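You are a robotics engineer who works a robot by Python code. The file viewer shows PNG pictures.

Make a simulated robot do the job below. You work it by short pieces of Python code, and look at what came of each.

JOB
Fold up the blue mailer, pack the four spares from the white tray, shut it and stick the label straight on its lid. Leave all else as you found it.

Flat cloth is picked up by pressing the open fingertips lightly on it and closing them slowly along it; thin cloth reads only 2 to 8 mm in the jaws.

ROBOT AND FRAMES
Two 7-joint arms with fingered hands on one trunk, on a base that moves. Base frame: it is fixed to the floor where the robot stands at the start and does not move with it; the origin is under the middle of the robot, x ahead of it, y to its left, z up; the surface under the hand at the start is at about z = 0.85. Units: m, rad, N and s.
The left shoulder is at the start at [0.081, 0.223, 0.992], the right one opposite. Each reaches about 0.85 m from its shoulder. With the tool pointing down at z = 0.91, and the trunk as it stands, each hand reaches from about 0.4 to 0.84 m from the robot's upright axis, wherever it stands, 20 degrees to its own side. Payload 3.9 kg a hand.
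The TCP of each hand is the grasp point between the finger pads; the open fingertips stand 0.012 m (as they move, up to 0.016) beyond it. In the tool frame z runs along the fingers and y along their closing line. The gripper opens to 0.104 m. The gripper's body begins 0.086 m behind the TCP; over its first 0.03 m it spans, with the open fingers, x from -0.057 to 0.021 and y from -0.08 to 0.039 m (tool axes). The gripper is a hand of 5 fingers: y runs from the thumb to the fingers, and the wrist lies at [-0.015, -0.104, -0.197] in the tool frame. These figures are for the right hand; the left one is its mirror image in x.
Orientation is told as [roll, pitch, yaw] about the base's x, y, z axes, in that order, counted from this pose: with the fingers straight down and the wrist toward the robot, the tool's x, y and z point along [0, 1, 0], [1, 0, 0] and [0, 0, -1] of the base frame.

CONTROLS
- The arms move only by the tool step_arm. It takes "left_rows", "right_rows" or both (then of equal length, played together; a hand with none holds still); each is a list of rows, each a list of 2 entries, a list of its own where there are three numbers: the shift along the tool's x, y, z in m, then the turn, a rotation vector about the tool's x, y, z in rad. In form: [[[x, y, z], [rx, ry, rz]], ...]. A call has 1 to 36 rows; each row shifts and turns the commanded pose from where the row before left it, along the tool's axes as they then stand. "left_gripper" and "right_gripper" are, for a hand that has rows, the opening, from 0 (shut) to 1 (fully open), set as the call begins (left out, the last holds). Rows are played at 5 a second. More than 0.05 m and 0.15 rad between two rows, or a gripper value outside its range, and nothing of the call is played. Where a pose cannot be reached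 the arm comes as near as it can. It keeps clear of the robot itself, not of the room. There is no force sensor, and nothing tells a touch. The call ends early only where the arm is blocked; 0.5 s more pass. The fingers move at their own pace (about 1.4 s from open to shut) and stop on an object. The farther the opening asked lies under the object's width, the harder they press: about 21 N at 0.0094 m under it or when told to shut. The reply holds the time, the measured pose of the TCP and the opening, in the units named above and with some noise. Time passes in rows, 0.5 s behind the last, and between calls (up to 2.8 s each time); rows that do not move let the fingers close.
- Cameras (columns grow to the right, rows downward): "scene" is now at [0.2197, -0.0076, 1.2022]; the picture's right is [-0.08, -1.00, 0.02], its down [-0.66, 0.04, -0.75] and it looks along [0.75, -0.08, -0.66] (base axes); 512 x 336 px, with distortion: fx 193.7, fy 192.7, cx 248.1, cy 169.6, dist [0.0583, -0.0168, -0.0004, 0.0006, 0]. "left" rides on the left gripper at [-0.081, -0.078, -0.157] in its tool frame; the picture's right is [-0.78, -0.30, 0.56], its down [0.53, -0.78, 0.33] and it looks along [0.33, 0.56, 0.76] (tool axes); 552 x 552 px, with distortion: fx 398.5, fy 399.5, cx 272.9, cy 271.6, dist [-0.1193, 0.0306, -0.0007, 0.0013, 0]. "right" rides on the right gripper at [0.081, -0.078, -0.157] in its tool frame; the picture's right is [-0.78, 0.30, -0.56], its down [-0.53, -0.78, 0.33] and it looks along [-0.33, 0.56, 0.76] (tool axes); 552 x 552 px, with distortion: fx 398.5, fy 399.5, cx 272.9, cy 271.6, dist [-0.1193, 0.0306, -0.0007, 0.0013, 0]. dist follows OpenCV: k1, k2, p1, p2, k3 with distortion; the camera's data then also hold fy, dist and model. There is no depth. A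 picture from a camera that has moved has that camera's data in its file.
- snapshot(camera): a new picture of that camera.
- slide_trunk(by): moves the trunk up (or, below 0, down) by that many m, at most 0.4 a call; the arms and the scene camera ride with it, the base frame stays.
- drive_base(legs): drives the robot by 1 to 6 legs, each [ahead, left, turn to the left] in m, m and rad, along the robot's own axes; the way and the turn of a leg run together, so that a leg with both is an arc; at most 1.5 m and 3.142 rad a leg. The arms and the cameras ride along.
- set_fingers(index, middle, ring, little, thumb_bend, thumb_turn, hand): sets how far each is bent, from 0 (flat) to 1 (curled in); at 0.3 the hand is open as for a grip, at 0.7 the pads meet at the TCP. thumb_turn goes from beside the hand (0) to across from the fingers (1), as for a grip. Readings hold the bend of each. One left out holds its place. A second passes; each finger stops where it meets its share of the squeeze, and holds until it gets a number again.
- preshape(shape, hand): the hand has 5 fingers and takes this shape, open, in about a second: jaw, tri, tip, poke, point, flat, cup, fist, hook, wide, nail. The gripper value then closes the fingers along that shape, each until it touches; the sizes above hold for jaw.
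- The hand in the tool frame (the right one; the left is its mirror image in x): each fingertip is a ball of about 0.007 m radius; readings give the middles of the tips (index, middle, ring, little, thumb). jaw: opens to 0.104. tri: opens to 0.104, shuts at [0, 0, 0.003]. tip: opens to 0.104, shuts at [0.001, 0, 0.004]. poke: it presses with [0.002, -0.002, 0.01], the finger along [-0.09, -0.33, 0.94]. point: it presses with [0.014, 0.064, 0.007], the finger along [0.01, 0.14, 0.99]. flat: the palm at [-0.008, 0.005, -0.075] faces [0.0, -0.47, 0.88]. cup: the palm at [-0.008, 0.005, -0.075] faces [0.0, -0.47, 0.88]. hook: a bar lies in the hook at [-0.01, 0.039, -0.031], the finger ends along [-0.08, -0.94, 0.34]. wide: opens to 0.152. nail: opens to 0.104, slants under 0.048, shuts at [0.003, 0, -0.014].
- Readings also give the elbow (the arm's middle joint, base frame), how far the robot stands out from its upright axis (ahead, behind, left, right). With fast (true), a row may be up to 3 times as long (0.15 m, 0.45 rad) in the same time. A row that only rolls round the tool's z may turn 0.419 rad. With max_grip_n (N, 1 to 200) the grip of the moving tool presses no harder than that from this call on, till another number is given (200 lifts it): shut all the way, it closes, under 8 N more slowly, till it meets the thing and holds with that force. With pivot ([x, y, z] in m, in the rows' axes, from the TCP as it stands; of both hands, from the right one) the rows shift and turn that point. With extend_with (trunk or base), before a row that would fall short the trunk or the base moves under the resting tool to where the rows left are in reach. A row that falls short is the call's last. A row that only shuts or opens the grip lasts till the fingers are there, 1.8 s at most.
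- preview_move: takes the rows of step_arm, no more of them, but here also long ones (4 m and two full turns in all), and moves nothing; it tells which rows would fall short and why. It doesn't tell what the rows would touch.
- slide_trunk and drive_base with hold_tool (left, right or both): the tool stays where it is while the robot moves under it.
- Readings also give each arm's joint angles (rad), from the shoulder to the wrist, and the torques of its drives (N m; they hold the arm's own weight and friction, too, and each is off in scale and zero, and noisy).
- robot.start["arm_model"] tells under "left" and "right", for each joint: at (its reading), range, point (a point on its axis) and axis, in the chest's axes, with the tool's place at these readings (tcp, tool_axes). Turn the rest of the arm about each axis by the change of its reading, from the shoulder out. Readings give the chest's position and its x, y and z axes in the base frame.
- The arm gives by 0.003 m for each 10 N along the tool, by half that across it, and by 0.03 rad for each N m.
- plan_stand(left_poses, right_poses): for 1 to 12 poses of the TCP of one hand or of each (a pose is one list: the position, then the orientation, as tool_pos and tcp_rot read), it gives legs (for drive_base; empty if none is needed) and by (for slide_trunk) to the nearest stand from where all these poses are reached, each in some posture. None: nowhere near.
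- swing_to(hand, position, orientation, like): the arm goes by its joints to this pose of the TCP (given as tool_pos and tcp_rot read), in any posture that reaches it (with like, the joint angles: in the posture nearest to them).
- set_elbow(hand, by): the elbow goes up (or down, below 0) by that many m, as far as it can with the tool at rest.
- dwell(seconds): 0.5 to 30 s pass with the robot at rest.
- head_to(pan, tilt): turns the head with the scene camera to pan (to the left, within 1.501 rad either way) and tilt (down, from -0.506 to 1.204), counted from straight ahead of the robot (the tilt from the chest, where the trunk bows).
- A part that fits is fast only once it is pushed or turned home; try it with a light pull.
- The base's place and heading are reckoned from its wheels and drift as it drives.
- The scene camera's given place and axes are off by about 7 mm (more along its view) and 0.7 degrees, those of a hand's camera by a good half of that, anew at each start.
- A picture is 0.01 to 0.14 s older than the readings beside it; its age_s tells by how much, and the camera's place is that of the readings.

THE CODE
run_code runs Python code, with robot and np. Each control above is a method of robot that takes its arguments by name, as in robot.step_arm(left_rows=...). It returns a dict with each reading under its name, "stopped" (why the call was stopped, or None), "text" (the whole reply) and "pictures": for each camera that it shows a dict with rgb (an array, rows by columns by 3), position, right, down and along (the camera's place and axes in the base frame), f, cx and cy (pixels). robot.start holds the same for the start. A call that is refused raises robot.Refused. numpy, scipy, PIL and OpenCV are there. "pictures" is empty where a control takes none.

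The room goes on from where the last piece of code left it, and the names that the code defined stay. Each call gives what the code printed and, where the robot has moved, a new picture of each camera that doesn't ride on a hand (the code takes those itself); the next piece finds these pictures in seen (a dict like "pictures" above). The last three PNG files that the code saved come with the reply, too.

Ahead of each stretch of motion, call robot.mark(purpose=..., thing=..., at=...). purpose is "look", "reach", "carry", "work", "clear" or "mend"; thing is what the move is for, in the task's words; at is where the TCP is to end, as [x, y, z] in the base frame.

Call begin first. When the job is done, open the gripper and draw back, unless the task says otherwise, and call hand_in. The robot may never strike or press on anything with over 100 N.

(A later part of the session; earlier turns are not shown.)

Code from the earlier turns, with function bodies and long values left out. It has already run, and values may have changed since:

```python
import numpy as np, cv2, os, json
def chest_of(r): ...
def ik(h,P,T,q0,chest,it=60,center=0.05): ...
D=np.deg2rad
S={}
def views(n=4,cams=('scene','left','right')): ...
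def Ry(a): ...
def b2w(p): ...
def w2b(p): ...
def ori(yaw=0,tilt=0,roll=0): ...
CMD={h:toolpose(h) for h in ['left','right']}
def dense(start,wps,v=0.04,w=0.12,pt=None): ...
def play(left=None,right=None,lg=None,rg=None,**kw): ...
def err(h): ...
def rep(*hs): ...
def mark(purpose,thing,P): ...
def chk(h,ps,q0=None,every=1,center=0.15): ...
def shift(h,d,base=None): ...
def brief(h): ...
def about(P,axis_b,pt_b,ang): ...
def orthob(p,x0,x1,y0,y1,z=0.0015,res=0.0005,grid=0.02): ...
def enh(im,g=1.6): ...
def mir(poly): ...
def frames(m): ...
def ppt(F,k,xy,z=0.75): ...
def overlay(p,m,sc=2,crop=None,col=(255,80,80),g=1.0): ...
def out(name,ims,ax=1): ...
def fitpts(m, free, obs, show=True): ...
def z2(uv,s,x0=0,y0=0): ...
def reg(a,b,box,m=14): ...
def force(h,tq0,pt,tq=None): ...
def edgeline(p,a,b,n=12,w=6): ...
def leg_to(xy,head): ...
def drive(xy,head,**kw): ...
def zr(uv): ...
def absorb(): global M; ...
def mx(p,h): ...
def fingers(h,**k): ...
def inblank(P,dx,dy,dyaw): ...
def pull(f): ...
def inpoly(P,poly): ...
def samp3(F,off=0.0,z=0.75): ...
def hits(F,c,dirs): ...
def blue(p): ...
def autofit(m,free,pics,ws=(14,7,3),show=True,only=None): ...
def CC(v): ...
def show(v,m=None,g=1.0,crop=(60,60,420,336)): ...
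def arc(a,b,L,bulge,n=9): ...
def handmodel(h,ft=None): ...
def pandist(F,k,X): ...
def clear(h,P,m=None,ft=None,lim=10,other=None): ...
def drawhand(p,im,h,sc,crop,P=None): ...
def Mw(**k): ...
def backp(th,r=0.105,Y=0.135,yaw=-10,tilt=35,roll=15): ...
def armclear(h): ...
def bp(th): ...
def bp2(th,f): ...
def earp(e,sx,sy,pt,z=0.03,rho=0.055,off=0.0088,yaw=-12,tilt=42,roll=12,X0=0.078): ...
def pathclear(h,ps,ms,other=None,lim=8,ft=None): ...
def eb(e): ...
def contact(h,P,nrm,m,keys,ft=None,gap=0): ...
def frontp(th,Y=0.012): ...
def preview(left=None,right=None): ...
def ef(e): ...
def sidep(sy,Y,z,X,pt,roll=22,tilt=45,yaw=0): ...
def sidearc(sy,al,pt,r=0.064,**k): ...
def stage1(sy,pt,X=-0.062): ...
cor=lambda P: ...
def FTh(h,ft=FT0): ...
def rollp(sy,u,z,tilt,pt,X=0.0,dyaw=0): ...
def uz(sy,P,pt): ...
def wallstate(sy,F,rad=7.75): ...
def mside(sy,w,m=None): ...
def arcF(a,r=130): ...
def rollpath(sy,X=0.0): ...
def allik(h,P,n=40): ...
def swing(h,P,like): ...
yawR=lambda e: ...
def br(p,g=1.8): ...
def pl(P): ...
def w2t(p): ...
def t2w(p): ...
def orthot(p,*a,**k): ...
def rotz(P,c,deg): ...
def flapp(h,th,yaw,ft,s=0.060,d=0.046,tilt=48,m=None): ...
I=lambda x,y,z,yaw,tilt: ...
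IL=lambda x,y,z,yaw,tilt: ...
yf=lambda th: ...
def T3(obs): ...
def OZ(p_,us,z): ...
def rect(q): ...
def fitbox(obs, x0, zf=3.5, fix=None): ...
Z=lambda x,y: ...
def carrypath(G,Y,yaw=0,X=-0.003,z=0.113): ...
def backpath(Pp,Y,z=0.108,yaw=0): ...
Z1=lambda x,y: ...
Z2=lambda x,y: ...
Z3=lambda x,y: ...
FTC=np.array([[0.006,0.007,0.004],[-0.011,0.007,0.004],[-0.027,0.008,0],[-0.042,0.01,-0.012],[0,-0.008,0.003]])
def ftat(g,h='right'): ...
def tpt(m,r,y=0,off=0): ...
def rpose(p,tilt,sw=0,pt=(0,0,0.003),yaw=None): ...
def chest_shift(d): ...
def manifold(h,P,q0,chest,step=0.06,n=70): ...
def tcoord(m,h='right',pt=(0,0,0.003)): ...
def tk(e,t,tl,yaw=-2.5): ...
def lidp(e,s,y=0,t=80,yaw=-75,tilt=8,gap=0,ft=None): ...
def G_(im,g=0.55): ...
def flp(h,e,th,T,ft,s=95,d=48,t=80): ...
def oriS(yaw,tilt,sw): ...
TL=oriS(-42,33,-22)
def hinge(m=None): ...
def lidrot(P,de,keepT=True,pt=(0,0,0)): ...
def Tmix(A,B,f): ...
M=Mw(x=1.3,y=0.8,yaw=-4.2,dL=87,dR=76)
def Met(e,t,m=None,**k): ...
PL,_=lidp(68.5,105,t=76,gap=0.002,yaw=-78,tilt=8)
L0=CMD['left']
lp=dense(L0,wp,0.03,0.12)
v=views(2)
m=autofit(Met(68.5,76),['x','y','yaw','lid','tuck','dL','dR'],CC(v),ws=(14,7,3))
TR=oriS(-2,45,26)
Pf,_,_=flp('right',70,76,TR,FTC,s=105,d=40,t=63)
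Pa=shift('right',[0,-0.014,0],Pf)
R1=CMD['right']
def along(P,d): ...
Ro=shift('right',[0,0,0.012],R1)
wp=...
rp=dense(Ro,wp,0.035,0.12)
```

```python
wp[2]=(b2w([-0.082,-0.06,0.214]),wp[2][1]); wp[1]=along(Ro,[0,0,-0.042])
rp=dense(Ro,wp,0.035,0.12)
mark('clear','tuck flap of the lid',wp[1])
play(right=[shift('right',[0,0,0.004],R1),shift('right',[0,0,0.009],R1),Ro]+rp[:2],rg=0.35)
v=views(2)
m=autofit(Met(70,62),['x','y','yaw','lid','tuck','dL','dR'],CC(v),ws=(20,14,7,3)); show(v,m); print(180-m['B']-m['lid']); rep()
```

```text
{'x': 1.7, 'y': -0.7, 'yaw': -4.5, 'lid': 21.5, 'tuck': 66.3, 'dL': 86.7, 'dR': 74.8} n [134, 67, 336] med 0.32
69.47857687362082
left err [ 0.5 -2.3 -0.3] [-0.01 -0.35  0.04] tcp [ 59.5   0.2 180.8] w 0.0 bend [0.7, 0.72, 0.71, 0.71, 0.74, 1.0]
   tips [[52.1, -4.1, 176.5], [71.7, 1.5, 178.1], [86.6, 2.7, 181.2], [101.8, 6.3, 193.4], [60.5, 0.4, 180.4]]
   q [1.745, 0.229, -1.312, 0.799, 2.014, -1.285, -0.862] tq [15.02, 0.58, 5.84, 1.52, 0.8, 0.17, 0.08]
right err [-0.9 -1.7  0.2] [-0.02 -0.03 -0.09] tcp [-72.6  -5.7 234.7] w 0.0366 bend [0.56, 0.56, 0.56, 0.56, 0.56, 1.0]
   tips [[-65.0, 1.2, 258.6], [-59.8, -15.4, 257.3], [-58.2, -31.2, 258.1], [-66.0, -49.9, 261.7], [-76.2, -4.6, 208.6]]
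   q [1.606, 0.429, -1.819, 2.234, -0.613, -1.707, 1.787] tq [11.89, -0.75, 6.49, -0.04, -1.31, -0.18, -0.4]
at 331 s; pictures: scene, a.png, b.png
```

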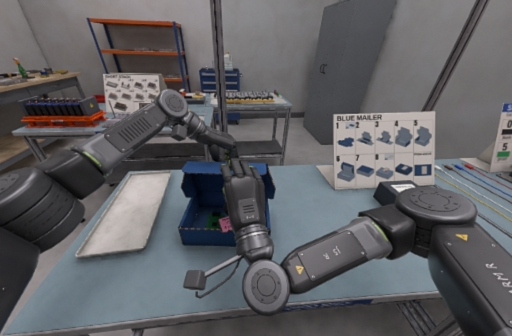

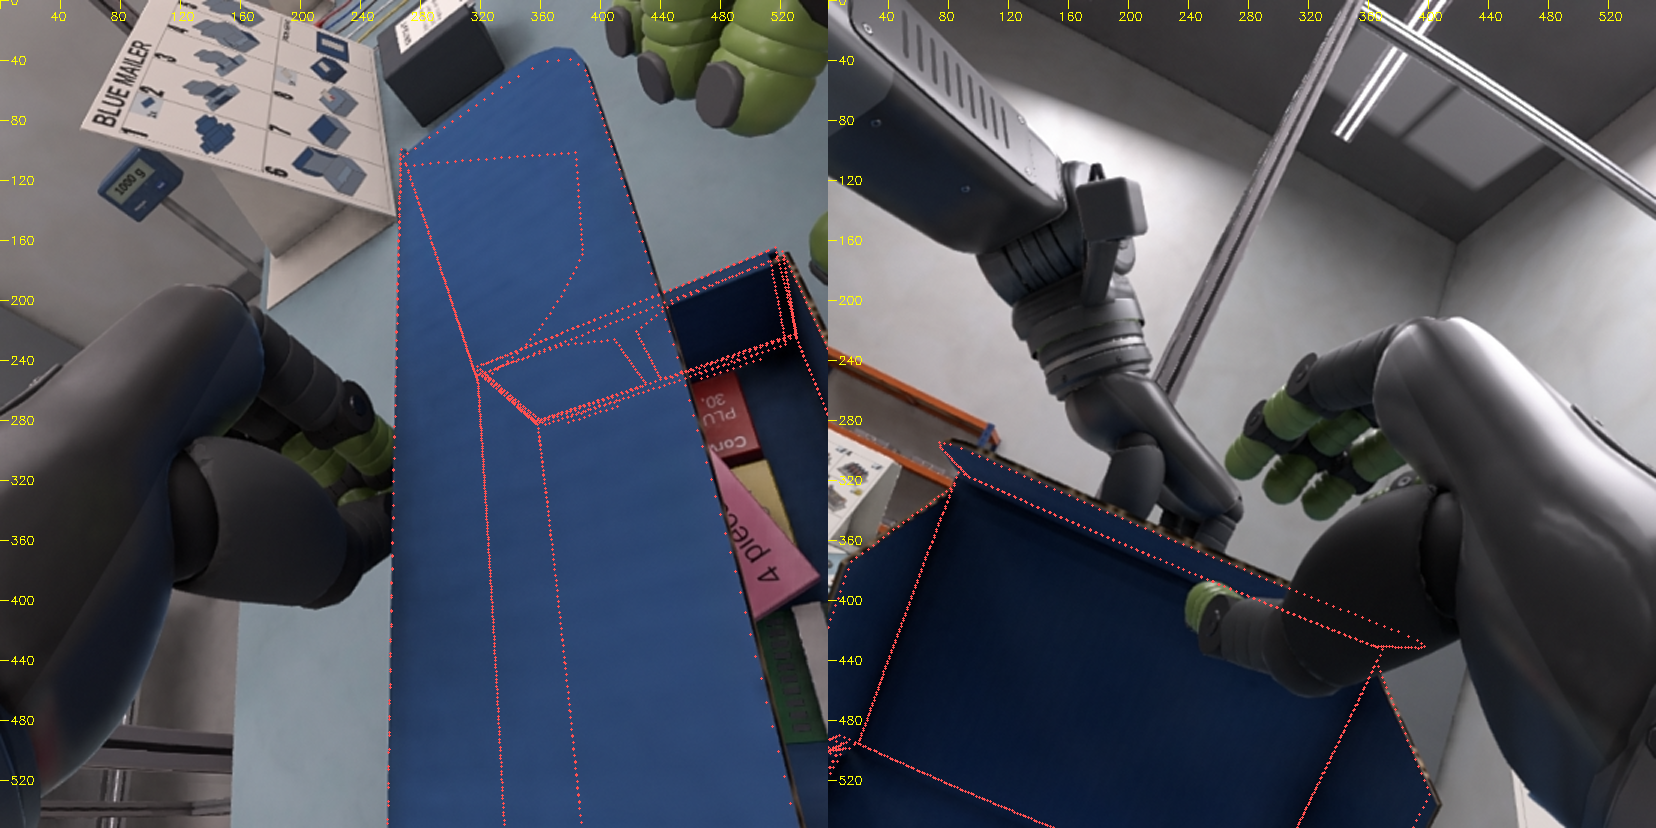

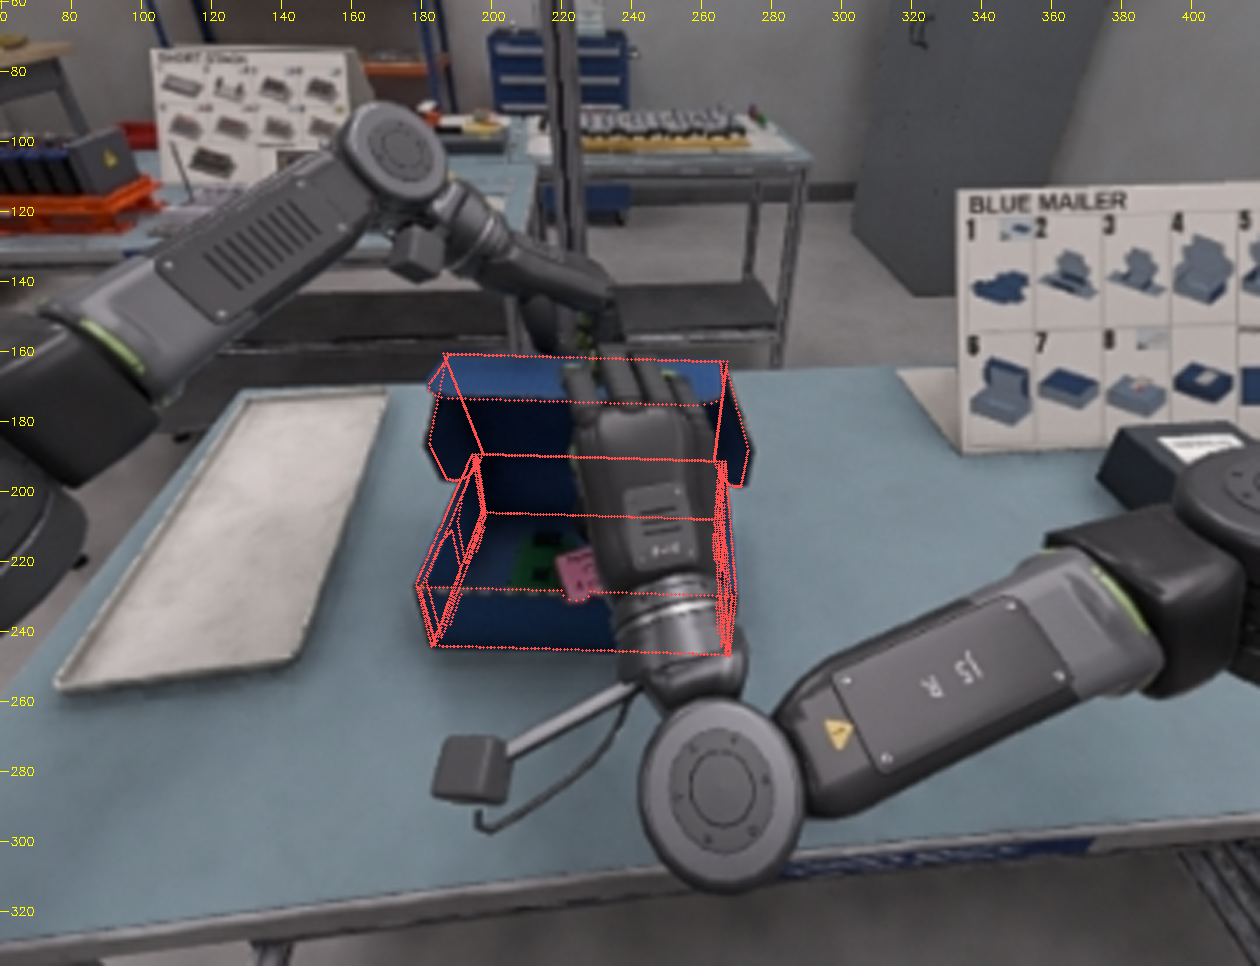

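```python
M=Mw(x=1.7,y=-0.3,yaw=-4.5,dL=86,dR=75.5)
Pf,_,_=flp('right',69.5,75.5,TR,FTC,s=105,d=40,t=65); Pa=shift('right',[0,-0.012,0],Pf)
P88,_,_=flp('right',69.5,88,TR,FTC,s=105,d=40,t=65)
wp[-1]=Pa
rp=dense(CMD['right'],wp[2:],0.03,0.12)
print(len(rp),pathclear('right',rp,Met(69.5,65),lim=20,ft=ftat(0.1)))
mark('mend','right dust flap of the lid',P88)
play(right=rp+dense(Pa,[Pf,P88],0.006),rg=0.0)
rep('right')
v=views(3)
m=autofit(Met(69.5,65,dR=89),['x','y','yaw','lid','tuck','dL','dR'],CC(v),ws=(14,7,3)); show(v,m); print(180-m['B']-m['lid'])
```

```text
10 {'thumbtip:dR': (11, 9), 'indextip:dR': (12, 6), 'thumb:dR': (12, 9), 'ringtip:tuck': (13, 1), 'middletip:tuck': (15, 1), 'index:dR': (16, 9), 'middle:tuck': (18, 3), 'littletip:tuck': (19, 1), 'ring:tuck': (19, 2), 'indextip:tuck': (20, 3)}
right err [ 0.1 -2.   1.4] [-0.03  0.02  0.05] tcp [  -6.7 -129.6  158.3] w 0.0 bend [0.73, 0.7, 0.71, 0.71, 0.74, 1.0]
   tips [[-11.2, -121.5, 157.9], [2.9, -137.8, 156.0], [2.8, -153.7, 152.1], [1.5, -173.0, 156.8], [-3.6, -131.4, 161.7]]
   q [1.7, 0.951, -1.812, 2.211, -0.134, -0.99, 2.051] tq [11.72, -0.85, 7.06, -0.21, -1.19, -0.01, -0.33]
{'x': 2.4, 'y': 0.1, 'yaw': -4.3, 'lid': 21.5, 'tuck': 64.9, 'dL': 86.4, 'dR': 95.5} n [138, 131, 531] med 0.31
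69.49042872990506
at 334 s; pictures: scene, a.png, b.png
```

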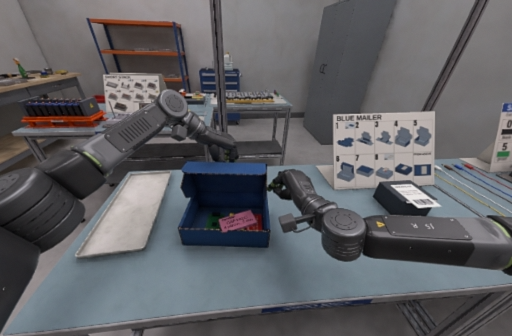

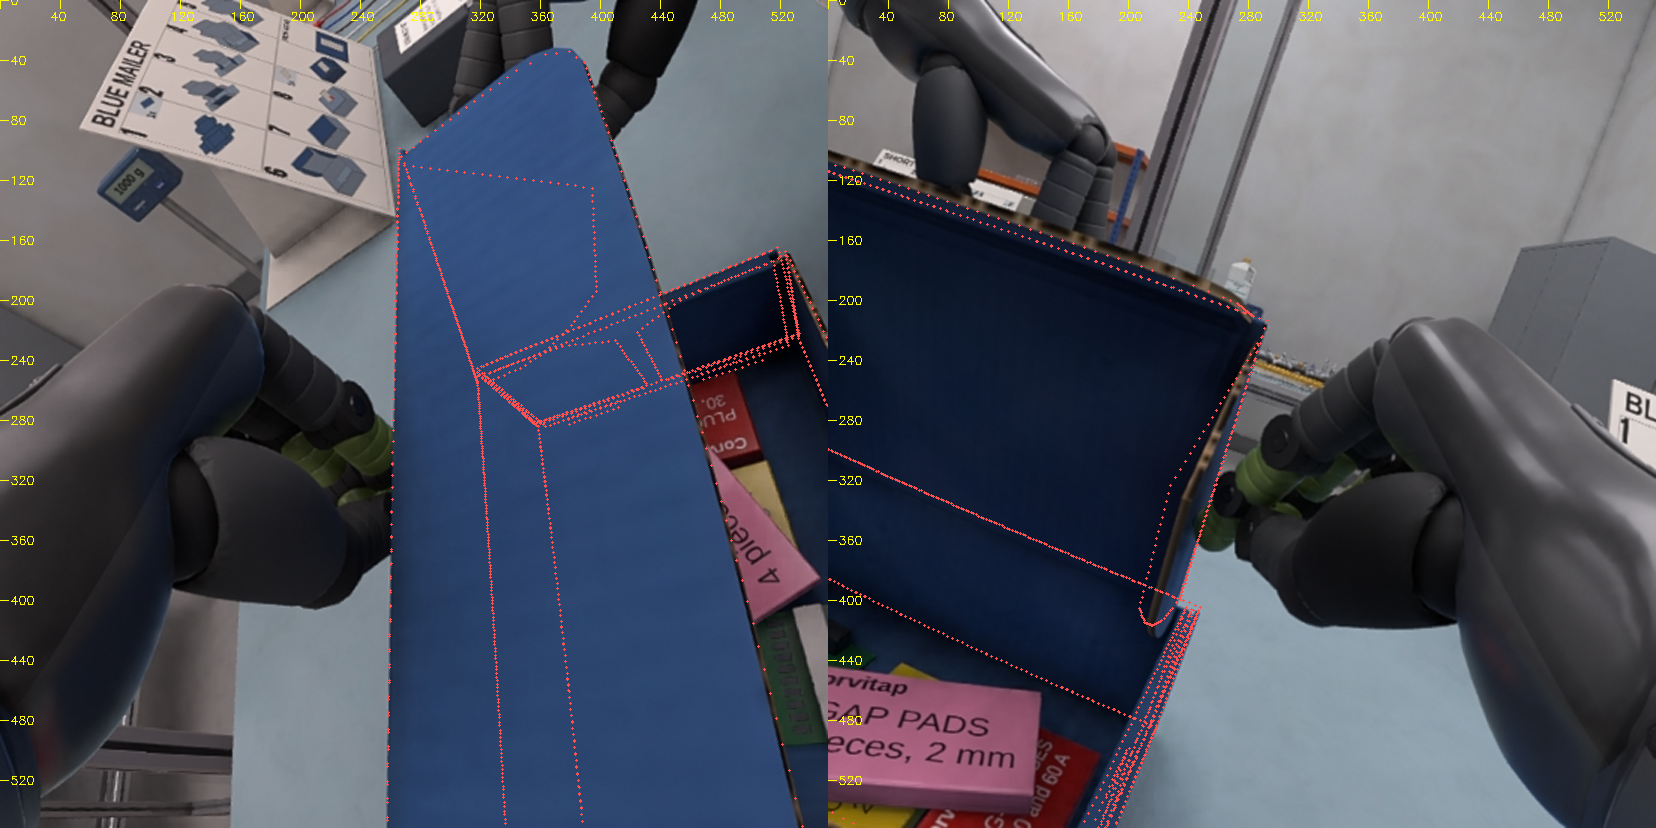

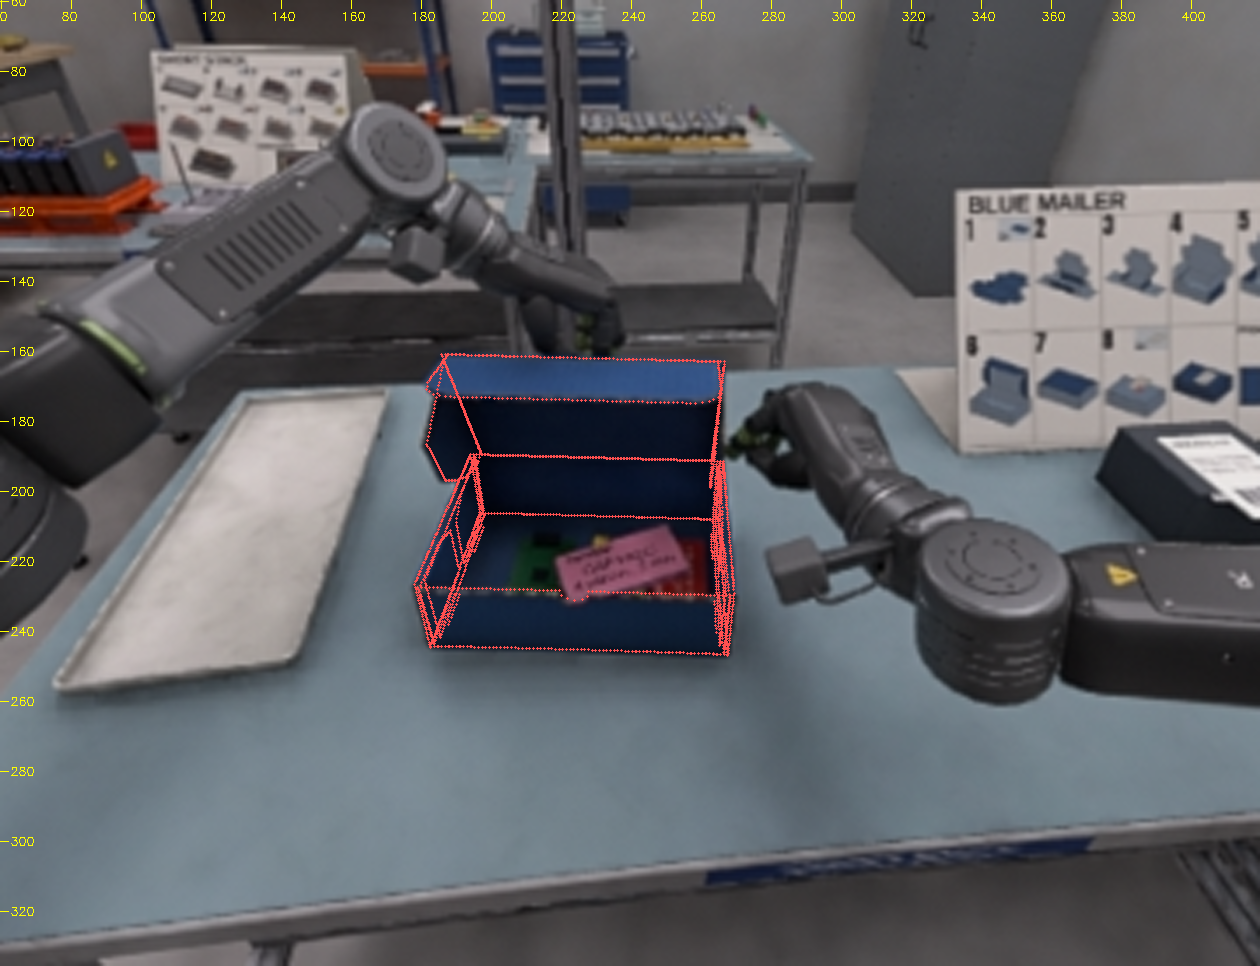

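```python
M=Mw(x=2.2,y=0.0,yaw=-4.4,dL=86.5,dR=91)
FLn=np.array(S['left_fingertips']); FRn=np.array(S['right_fingertips'])
print(np.round(w2b(lidp(69.5,105,t=65,yaw=-78)[0][0])*1000,1),np.round(w2b(CMD['left'][0])*1000,1))
R2=CMD['right']
st=[(67.5,99),(65,92),(62.5,86),(60,80)]
lp=[lidp(e,s,t=65,yaw=-78)[0] for e,s in st]; rp=[lidrot(R2,69.5-e,pt=FRn[0]) for e,s in st]
print([np.round(w2b(P[0])*1000,1) for P in lp]); print([np.round(w2b(P[0])*1000,1) for P in rp])
mark('work','lid of the mailer',lidp(46,57)[0])
play(left=lp,right=rp)
rep()
v=views(3)
m=autofit(Met(60,65),['x','y','yaw','lid','tuck','dL','dR'],CC(v),ws=(20,14,7,3)); show(v,m); print(180-m['B']-m['lid'])
```

```text
[ 59.9   0.5 181.7] [ 59.    2.6 181.1]
[array([ 58.7,   0.6, 175. ]), array([ 57.6,   0.7, 167.2]), array([ 56.6,   0.8, 160.4]), array([ 56.2,   0.8, 153.7])]
[array([  -9.5, -127.3,  153.9]), array([ -12.8, -127.1,  150. ]), array([ -15.9, -126.9,  145.9]), array([ -18.8, -126.6,  141.7])]
left err [ 0.3 -2.8  1.4] [-0.01 -0.35  0.04] tcp [ 56.5  -2.  155.1] w 0.0 bend [0.7, 0.72, 0.71, 0.71, 0.74, 1.0]
   tips [[49.1, -6.4, 150.8], [68.7, -0.8, 152.4], [83.6, 0.5, 155.5], [98.8, 4.0, 167.7], [57.5, -1.9, 154.7]]
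   q [1.689, 0.248, -1.314, 0.85, 1.99, -1.239, -0.86] tq [13.92, -0.45, 5.45, 1.07, 0.76, -0.05, 0.15]
right err [-0.9 -1.4  0.6] [-0.03  0.02  0.05] tcp [ -19.7 -128.   142.3] w 0.0 bend [0.72, 0.7, 0.71, 0.71, 0.74, 1.0]
   tips [[-21.5, -120.4, 141.0], [-10.0, -136.2, 140.0], [-10.2, -152.2, 136.1], [-11.5, -171.5, 140.8], [-16.6, -130.3, 147.5]]
   q [1.662, 0.955, -1.838, 2.241, -0.204, -1.025, 2.082] tq [10.92, -0.05, 7.2, -0.25, -1.27, -0.3, -0.5]
{'x': 1.7, 'y': -0.6, 'yaw': -4.5, 'lid': 28.8, 'tuck': 61.6, 'dL': 84.6, 'dR': 95.8} n [104, 183, 511] med 0.31
62.15891039348158
at 336 s; pictures: scene, a.png, b.png
```

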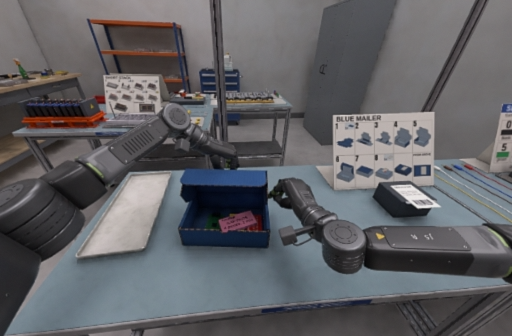

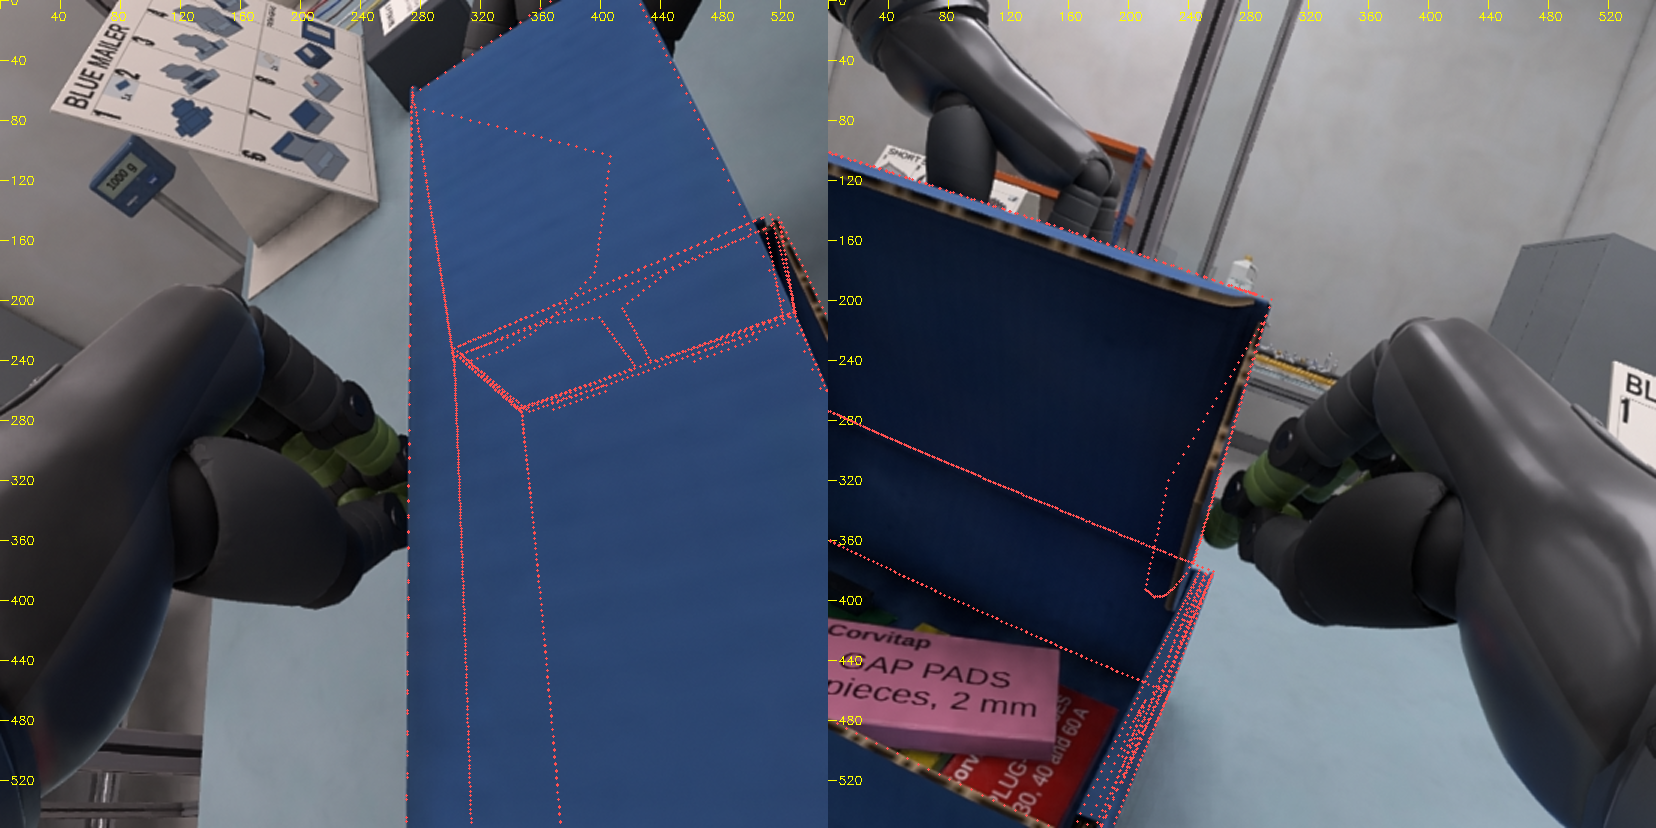

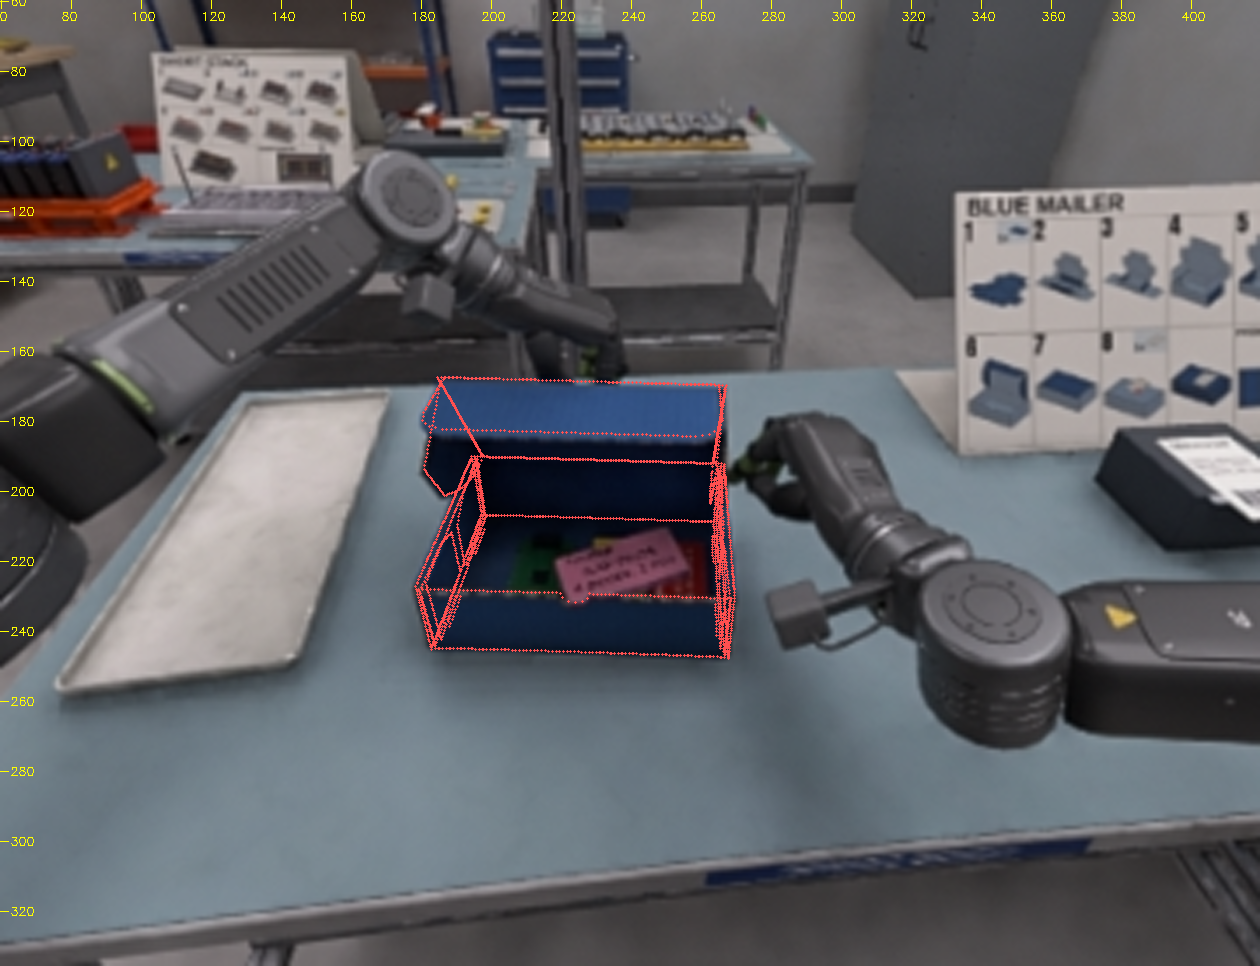

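```python
st=[(57.5,75),(55,70),(52.5,66)]
lp=[lidp(e,s,t=65,yaw=-78)[0] for e,s in st]; rp=[lidrot(R2,69.5-e-1,pt=FRn[0]) for e,s in st]
play(left=lp,right=rp); print(err('left'),S['left_joint torques'])
if err('left')[0][2]<3.2:
    st=[(50,62),(47.5,59),(45,56)]
    lp=[lidp(e,s,t=65,yaw=-78)[0] for e,s in st]; rp=[shift('right',[0,-0.003*i,0],lidrot(R2,69.5-e-1,pt=FRn[0])) for i,(e,s) in enumerate(st)]
    play(left=lp,right=rp)
rep()
v=views(3)
m=autofit(Met(47,65,dR=87),['x','y','yaw','lid','tuck'],CC(v),ws=(20,14,7,3)); show(v,m); print(180-m['B']-m['lid'])
out('c.png',cv2.resize(G_(v['scene']['rgb'][150:255,165:285],0.6),None,fx=10,fy=10,interpolation=cv2.INTER_CUBIC))
```

```text
(array([ 0.7, -1.1,  0.9]), array([-0.01, -0.35,  0.04])) [12.89, -0.01, 5.13, 2.74, 0.62, -0.13, 0.17]
left err [ 0.4 -3.7  2.4] [-0.06 -0.36  0.04] tcp [ 55.9  -2.8 127.8] w 0.0 bend [0.7, 0.72, 0.71, 0.71, 0.74, 1.0]
   tips [[49.8, -6.6, 123.8], [68.1, -1.6, 125.1], [83.0, -0.3, 128.2], [98.2, 3.2, 140.4], [56.9, -2.7, 127.4]]
   q [1.639, 0.262, -1.311, 0.881, 1.969, -1.203, -0.871] tq [12.98, -0.1, 4.43, 1.4, 0.29, -0.36, 0.13]
right err [-1.4 -1.2  0.4] [-0.03  0.02  0.05] tcp [ -32.9 -132.9  116.7] w 0.0 bend [0.72, 0.7, 0.71, 0.71, 0.74, 1.0]
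   tips [[-34.5, -127.4, 115.7], [-22.1, -141.1, 115.8], [-23.3, -157.0, 110.5], [-24.7, -176.3, 115.2], [-28.9, -135.9, 123.0]]
   q [1.581, 0.976, -1.848, 2.26, -0.304, -1.042, 2.108] tq [11.67, 0.0, 7.19, -0.25, -1.14, -0.29, -0.32]
{'x': -0.1, 'y': -0.9, 'yaw': -4.2, 'lid': 43.1, 'tuck': 61.8} n [143, 183, 441] med 0.31
47.853297426233304
at 339 s; pictures: scene, a.png, b.png, c.png
```

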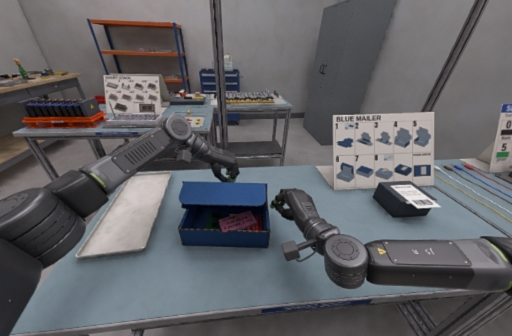

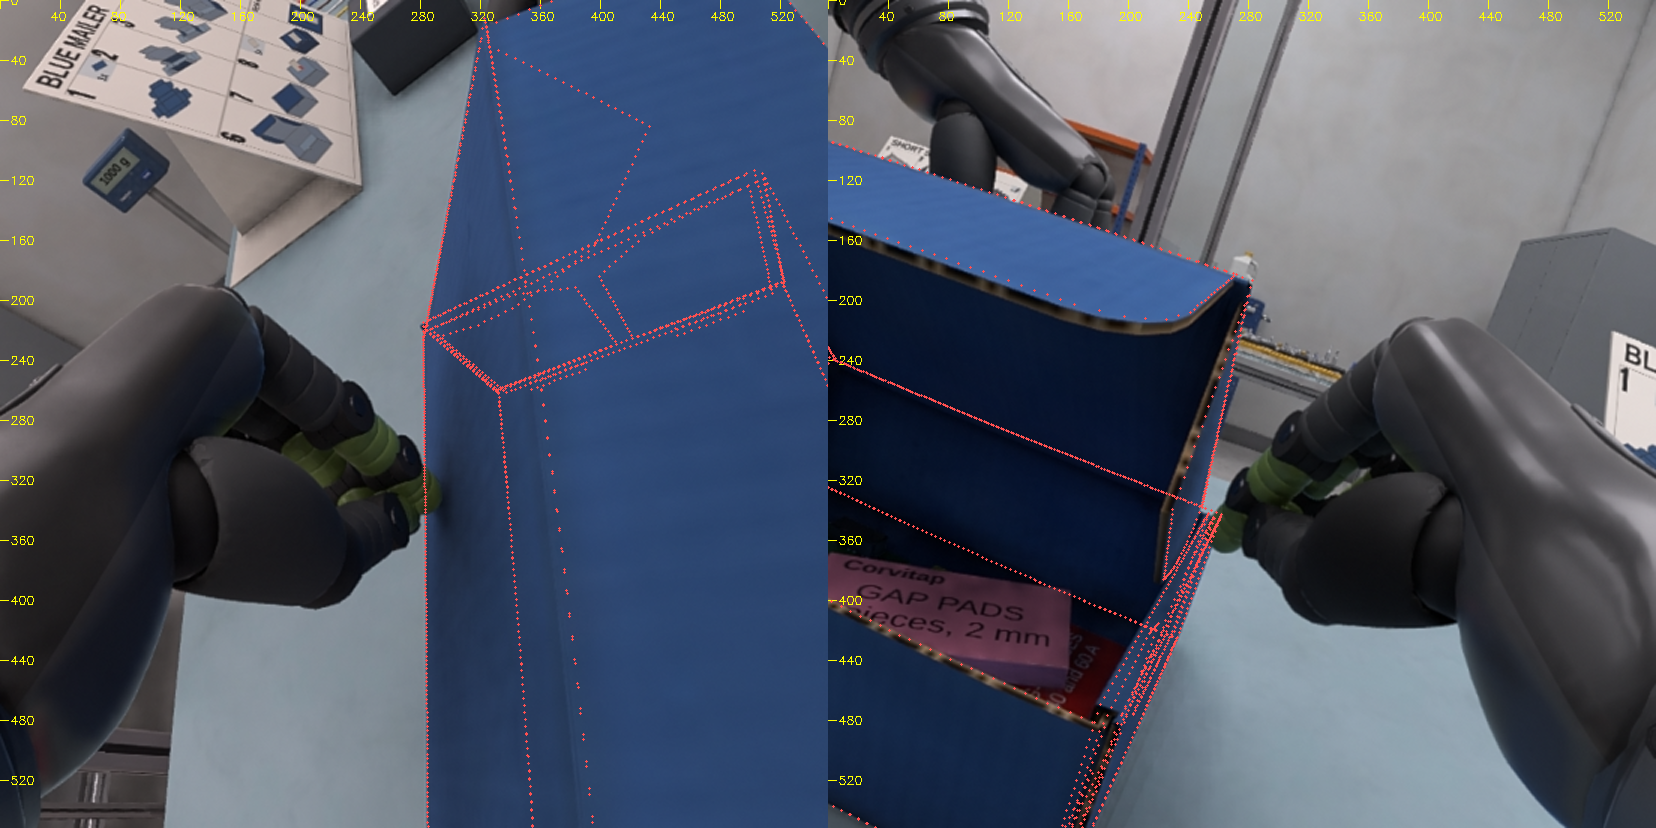

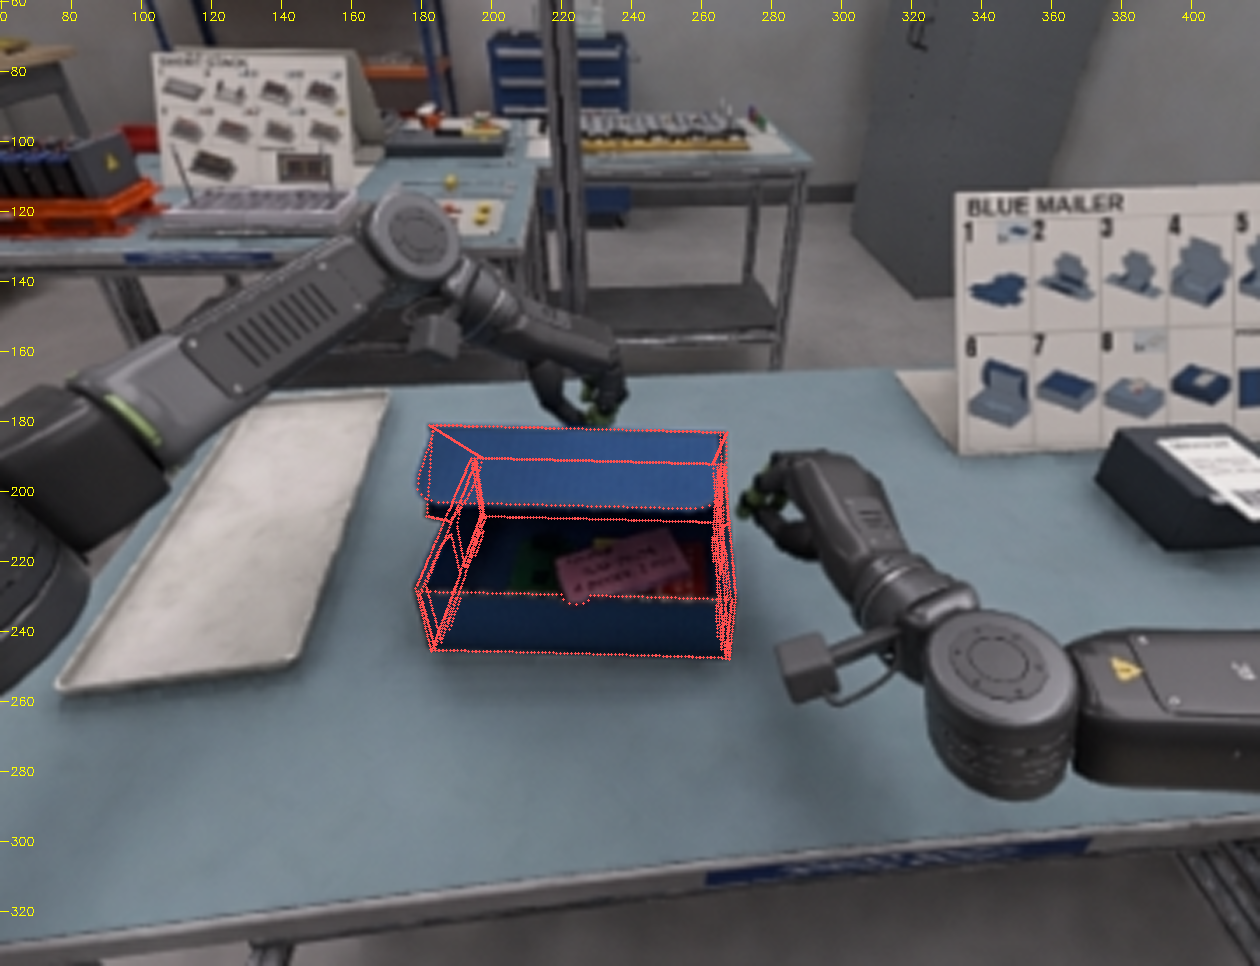

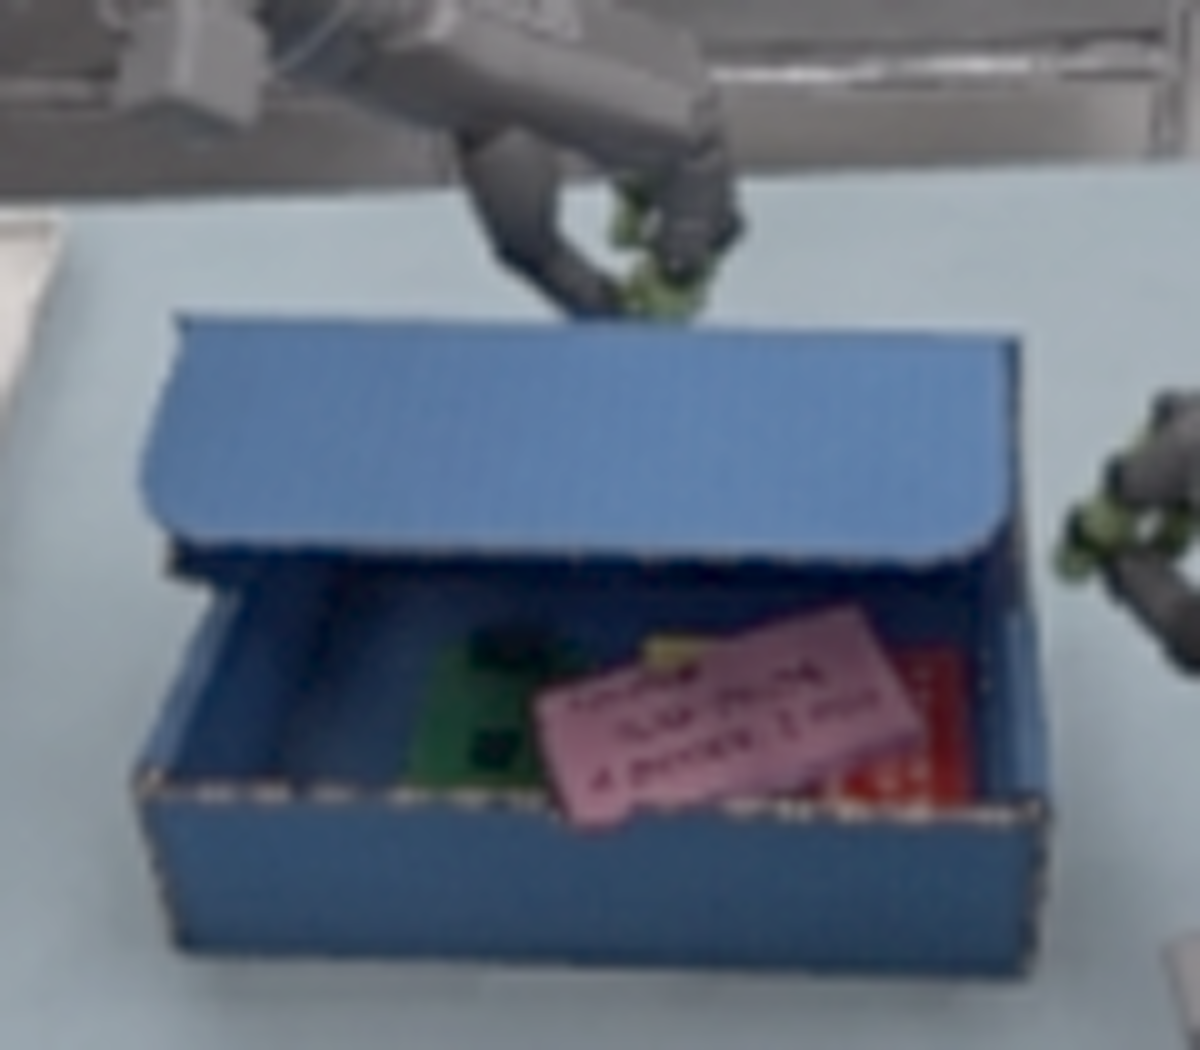

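```python
M=Mw(x=0.3,y=-0.7,yaw=-4.3,dL=86.5,dR=87)
FT45=ftat(0.45); print(np.round(FT45,4).tolist())
def tpush(e,t,r,tl,ft,sw=8,gap=0,y=0,m=None):
    mm=Met(e,t,m); F=frames(mm); c=ppt(F,'tuck',[310+r,y],0)[0]; n=-F['tuck'][0][:,2]
    T=ori(mm['yaw'],tl,0)@Ry(D(sw)); P=(b2w(c+n*0.006)-T@ft[1],T); P,d=contact('right',P,n,mm,['tuck'],ft); return shift('right',n*gap,P)
seq=[(47,64,56,48),(45,80,53,48),(42,103,45,48),(30,104,43,46),(23,104,41,45),(20,103,39,45)]
q=np.array(S['right_joint angles'])
for e,t,r,tl in seq:
    P=tpush(e,t,r,tl,FT45); q,er,mg,pts=ik('right',P[0],P[1],q,chest_of(S),it=60,center=0.15)
    print((e,t),np.round(w2b(P[0])*1000),'m %.2f'%mg,np.round(q,1),np.round(w2b(pts[5]),2),clear('right',P,Met(e,t),ft=FT45,lim=12,other=lidp(e,50,yaw=-78)[0]))
PA=tpush(47,64,56,48,FT45,gap=0.014)
R3=CMD['right']
wp=[(b2w([-0.05,-0.155,0.135]),R3[1]),(b2w([-0.095,-0.14,0.165]),Tmix(R3[1],PA[1],0.3)),(b2w([-0.112,-0.07,0.178]),Tmix(R3[1],PA[1],0.7)),shift('right',[-0.006,-0.012,0.006],PA),PA]
rp=dense(R3,wp,0.035,0.12); print(len(rp),np.round(w2b(PA[0])*1000))
for g_ in (0.1,0.45): print(pathclear('right',rp,Met(47.3,64),lim=18,ft=ftat(g_)))
chk('right',rp,every=2); preview(right=rp+[tpush(*s,FT45) for s in seq])
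```

```text
[[0.006, 0.0304, 0.0075], [-0.011, 0.0304, 0.008], [-0.0274, 0.0314, 0.004], [-0.0424, 0.0312, -0.0112], [0.0, -0.0314, 0.0057]]
(47, 64) [-106.   17.  164.] m 0.13 [ 1.1  0.1 -1.3  2.2 -0.5 -1.9  1.2] [-0.32 -0.01  0.22] {'middletip:tuck': 0, 'ringtip:tuck': 2, 'indextip:tuck': 2, 'middle:tuck': 11, 'other index-camera': 78}
(45, 80) [-102.   17.  145.] m 0.34 [ 0.6 -0.  -1.   2.2 -0.8 -1.5  0.8] [-0.32 -0.01  0.2 ] {'middletip:tuck': 0, 'ringtip:tuck': 2, 'indextip:tuck': 3, 'middle:tuck': 11, 'other index-camera': 85}
(42, 103) [-88.  16. 128.] m 0.36 [ 0.6 -0.  -0.9  2.1 -0.8 -1.4  0.8] [-0.3  -0.01  0.18] {'middletip:tuck': 0, 'ringtip:tuck': 1, 'indextip:tuck': 3, 'middle:tuck': 9, 'ring:tuck': 10, 'index:tuck': 12, 'other index-camera': 88}
(30, 104) [-98.  16.  99.] m 0.37 [ 0.5 -0.  -1.   2.1 -0.8 -1.4  0.9] [-0.31 -0.01  0.16] {'middletip:tuck': 0, 'ringtip:tuck': 1, 'indextip:tuck': 2, 'middle:tuck': 7, 'ring:tuck': 8, 'index:tuck': 9, 'other indextip-thumb': 98}
(23, 104) [-101.   17.   83.] m 0.38 [ 0.4 -0.  -1.   2.1 -0.8 -1.4  0.9] [-0.31 -0.01  0.15] {'middletip:tuck': 0, 'ringtip:tuck': 1, 'indextip:tuck': 2, 'ring:tuck': 6, 'middle:tuck': 6, 'index:tuck': 8, 'littletip:tuck': 11, 'other indextip-thumb': 100}
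(20, 103) [-103.   17.   77.] m 0.39 [ 0.4 -0.  -1.   2.1 -0.9 -1.4  0.9] [-0.32 -0.01  0.14] {'middletip:tuck': 0, 'ringtip:tuck': 1, 'indextip:tuck': 2, 'ring:tuck': 6, 'middle:tuck': 6, 'index:tuck': 8, 'littletip:tuck': 11, 'indextip:F': 12, 'other middletip-indextip': 101}
11 [-110.   17.  177.]
{'middletip:tuck': (0, 5), 'indextip:tuck': (2, 5), 'ringtip:tuck': (6, 6), 'middle:tuck': (10, 5), 'index:tuck': (12, 4), 'thumbtip:tuck': (12, 5), 'indextip:dR': (16, 0), 'ring:tuck': (16, 6)}
{'indextip:tuck': (5, 4), 'middletip:tuck': (5, 5), 'ringtip:tuck': (12, 6), 'indextip:dR': (15, 0), 'index:tuck': (16, 4), 'middle:tuck': (16, 5)}
0 [ 1.34  1.03 -1.55  2.29 -0.25 -0.99  1.93] e 0.0000 m 0.22 elbow [-0.33 -0.52  0.2 ] wrist [-0.24 -0.24  0.17]
2 [ 1.15  1.04 -1.28  2.43 -0.14 -1.13  1.71] e 0.0000 m 0.08 elbow [-0.35 -0.52  0.18] wrist [-0.27 -0.23  0.2 ]
3 [ 1.11  0.97 -1.2   2.51 -0.11 -1.31  1.59] e 0.0049 m 0.00 elbow [-0.33 -0.51  0.16] wrist [-0.3  -0.21  0.21]
4 [ 1.07  0.8  -1.15  2.51 -0.14 -1.48  1.47] e 0.0049 m 0.00 elbow [-0.31 -0.47  0.13] wrist [-0.31 -0.18  0.22]
6 [ 0.9   0.41 -1.02  2.47 -0.34 -1.71  1.11] e 0.0000 m 0.04 elbow [-0.29 -0.36  0.06] wrist [-0.32 -0.12  0.23]
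8 [ 0.65 -0.01 -0.9   2.34 -0.67 -1.62  0.71] e 0.0000 m 0.18 elbow [-0.34 -0.23 -0.01] wrist [-0.33 -0.05  0.23]
10 [ 0.61 -0.14 -0.93  2.21 -0.8  -1.57  0.69] e 0.0000 m 0.26 elbow [-0.35 -0.19 -0.01] wrist [-0.33 -0.01  0.23]
right hand would fall short: row 4 (row 4: joint 4 at its end (1 is at the shoulder); short by 0.009 m and 0.017 rad; another posture of the arm reaches the last pose; with extend_with the robot looks for a place from which the rows are in reach)
at 339 s; pictures: scene
```

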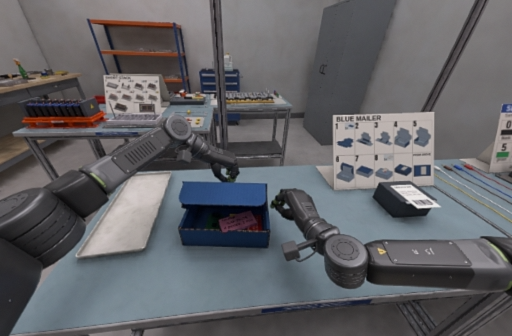

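```python
seq=[(47,64,55,32),(45,80,52,38),(42,103,45,44),(30,104,43,45),(23,104,41,45),(20,103,39,45)]
PA=tpush(47,64,55,32,FT45,gap=0.012)
wp=[(b2w([-0.04,-0.156,0.135]),R3[1]),(b2w([-0.062,-0.155,0.18]),Tmix(R3[1],PA[1],0.4)),(b2w([-0.08,-0.115,0.198]),Tmix(R3[1],PA[1],0.8)),(b2w([-0.097,-0.04,0.192]),PA[1]),PA]
rp=dense(R3,wp,0.032,0.12); print(len(rp),np.round(w2b(PA[0])*1000))
for g_ in (0.25,0.45): print(pathclear('right',rp,Met(47.3,64),lim=18,ft=ftat(g_),other=CMD['left']))
chk('right',rp,every=2); preview(right=rp+dense(PA,[tpush(*s,FT45) for s in seq],0.04,0.14))
```

```text
10 [-112.   18.  183.]
{'thumbtip:tuck': (2, 5), 'middletip:tuck': (10, 9), 'ringtip:tuck': (11, 9), 'indextip:tuck': (12, 9), 'thumb:tuck': (12, 5), 'other': (67, 9, 'other index-camera')}
{'thumbtip:tuck': (5, 5), 'middletip:tuck': (11, 9), 'ringtip:tuck': (13, 9), 'indextip:tuck': (14, 9), 'thumb:tuck': (15, 5), 'indextip:lid': (17, 3), 'other': (64, 9, 'other index-camera')}
0 [ 1.37  1.08 -1.55  2.3  -0.22 -0.95  1.93] e 0.0000 m 0.21 elbow [-0.34 -0.53  0.21] wrist [-0.24 -0.25  0.18]
2 [ 1.38  1.01 -1.29  2.41  0.19 -1.25  1.61] e 0.0000 m 0.10 elbow [-0.32 -0.52  0.21] wrist [-0.26 -0.22  0.25]
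4 [ 1.55  0.74 -1.31  2.39  0.38 -1.65  1.57] e 0.0000 m 0.12 elbow [-0.26 -0.45  0.24] wrist [-0.28 -0.16  0.3 ]
6 [ 1.76  0.53 -1.52  2.32  0.48 -1.77  1.77] e 0.0000 m 0.19 elbow [-0.22 -0.39  0.29] wrist [-0.29 -0.1   0.3 ]
8 [ 1.97  0.3  -1.71  2.22  0.63 -1.78  2.01] e 0.0000 m 0.23 elbow [-0.21 -0.32  0.35] wrist [-0.3  -0.04  0.3 ]
9 [ 2.02  0.19 -1.76  2.16  0.69 -1.77  2.09] e 0.0000 m 0.23 elbow [-0.21 -0.29  0.37] wrist [-0.31 -0.01  0.29]
every row is in reach
at 339 s; pictures: scene
```

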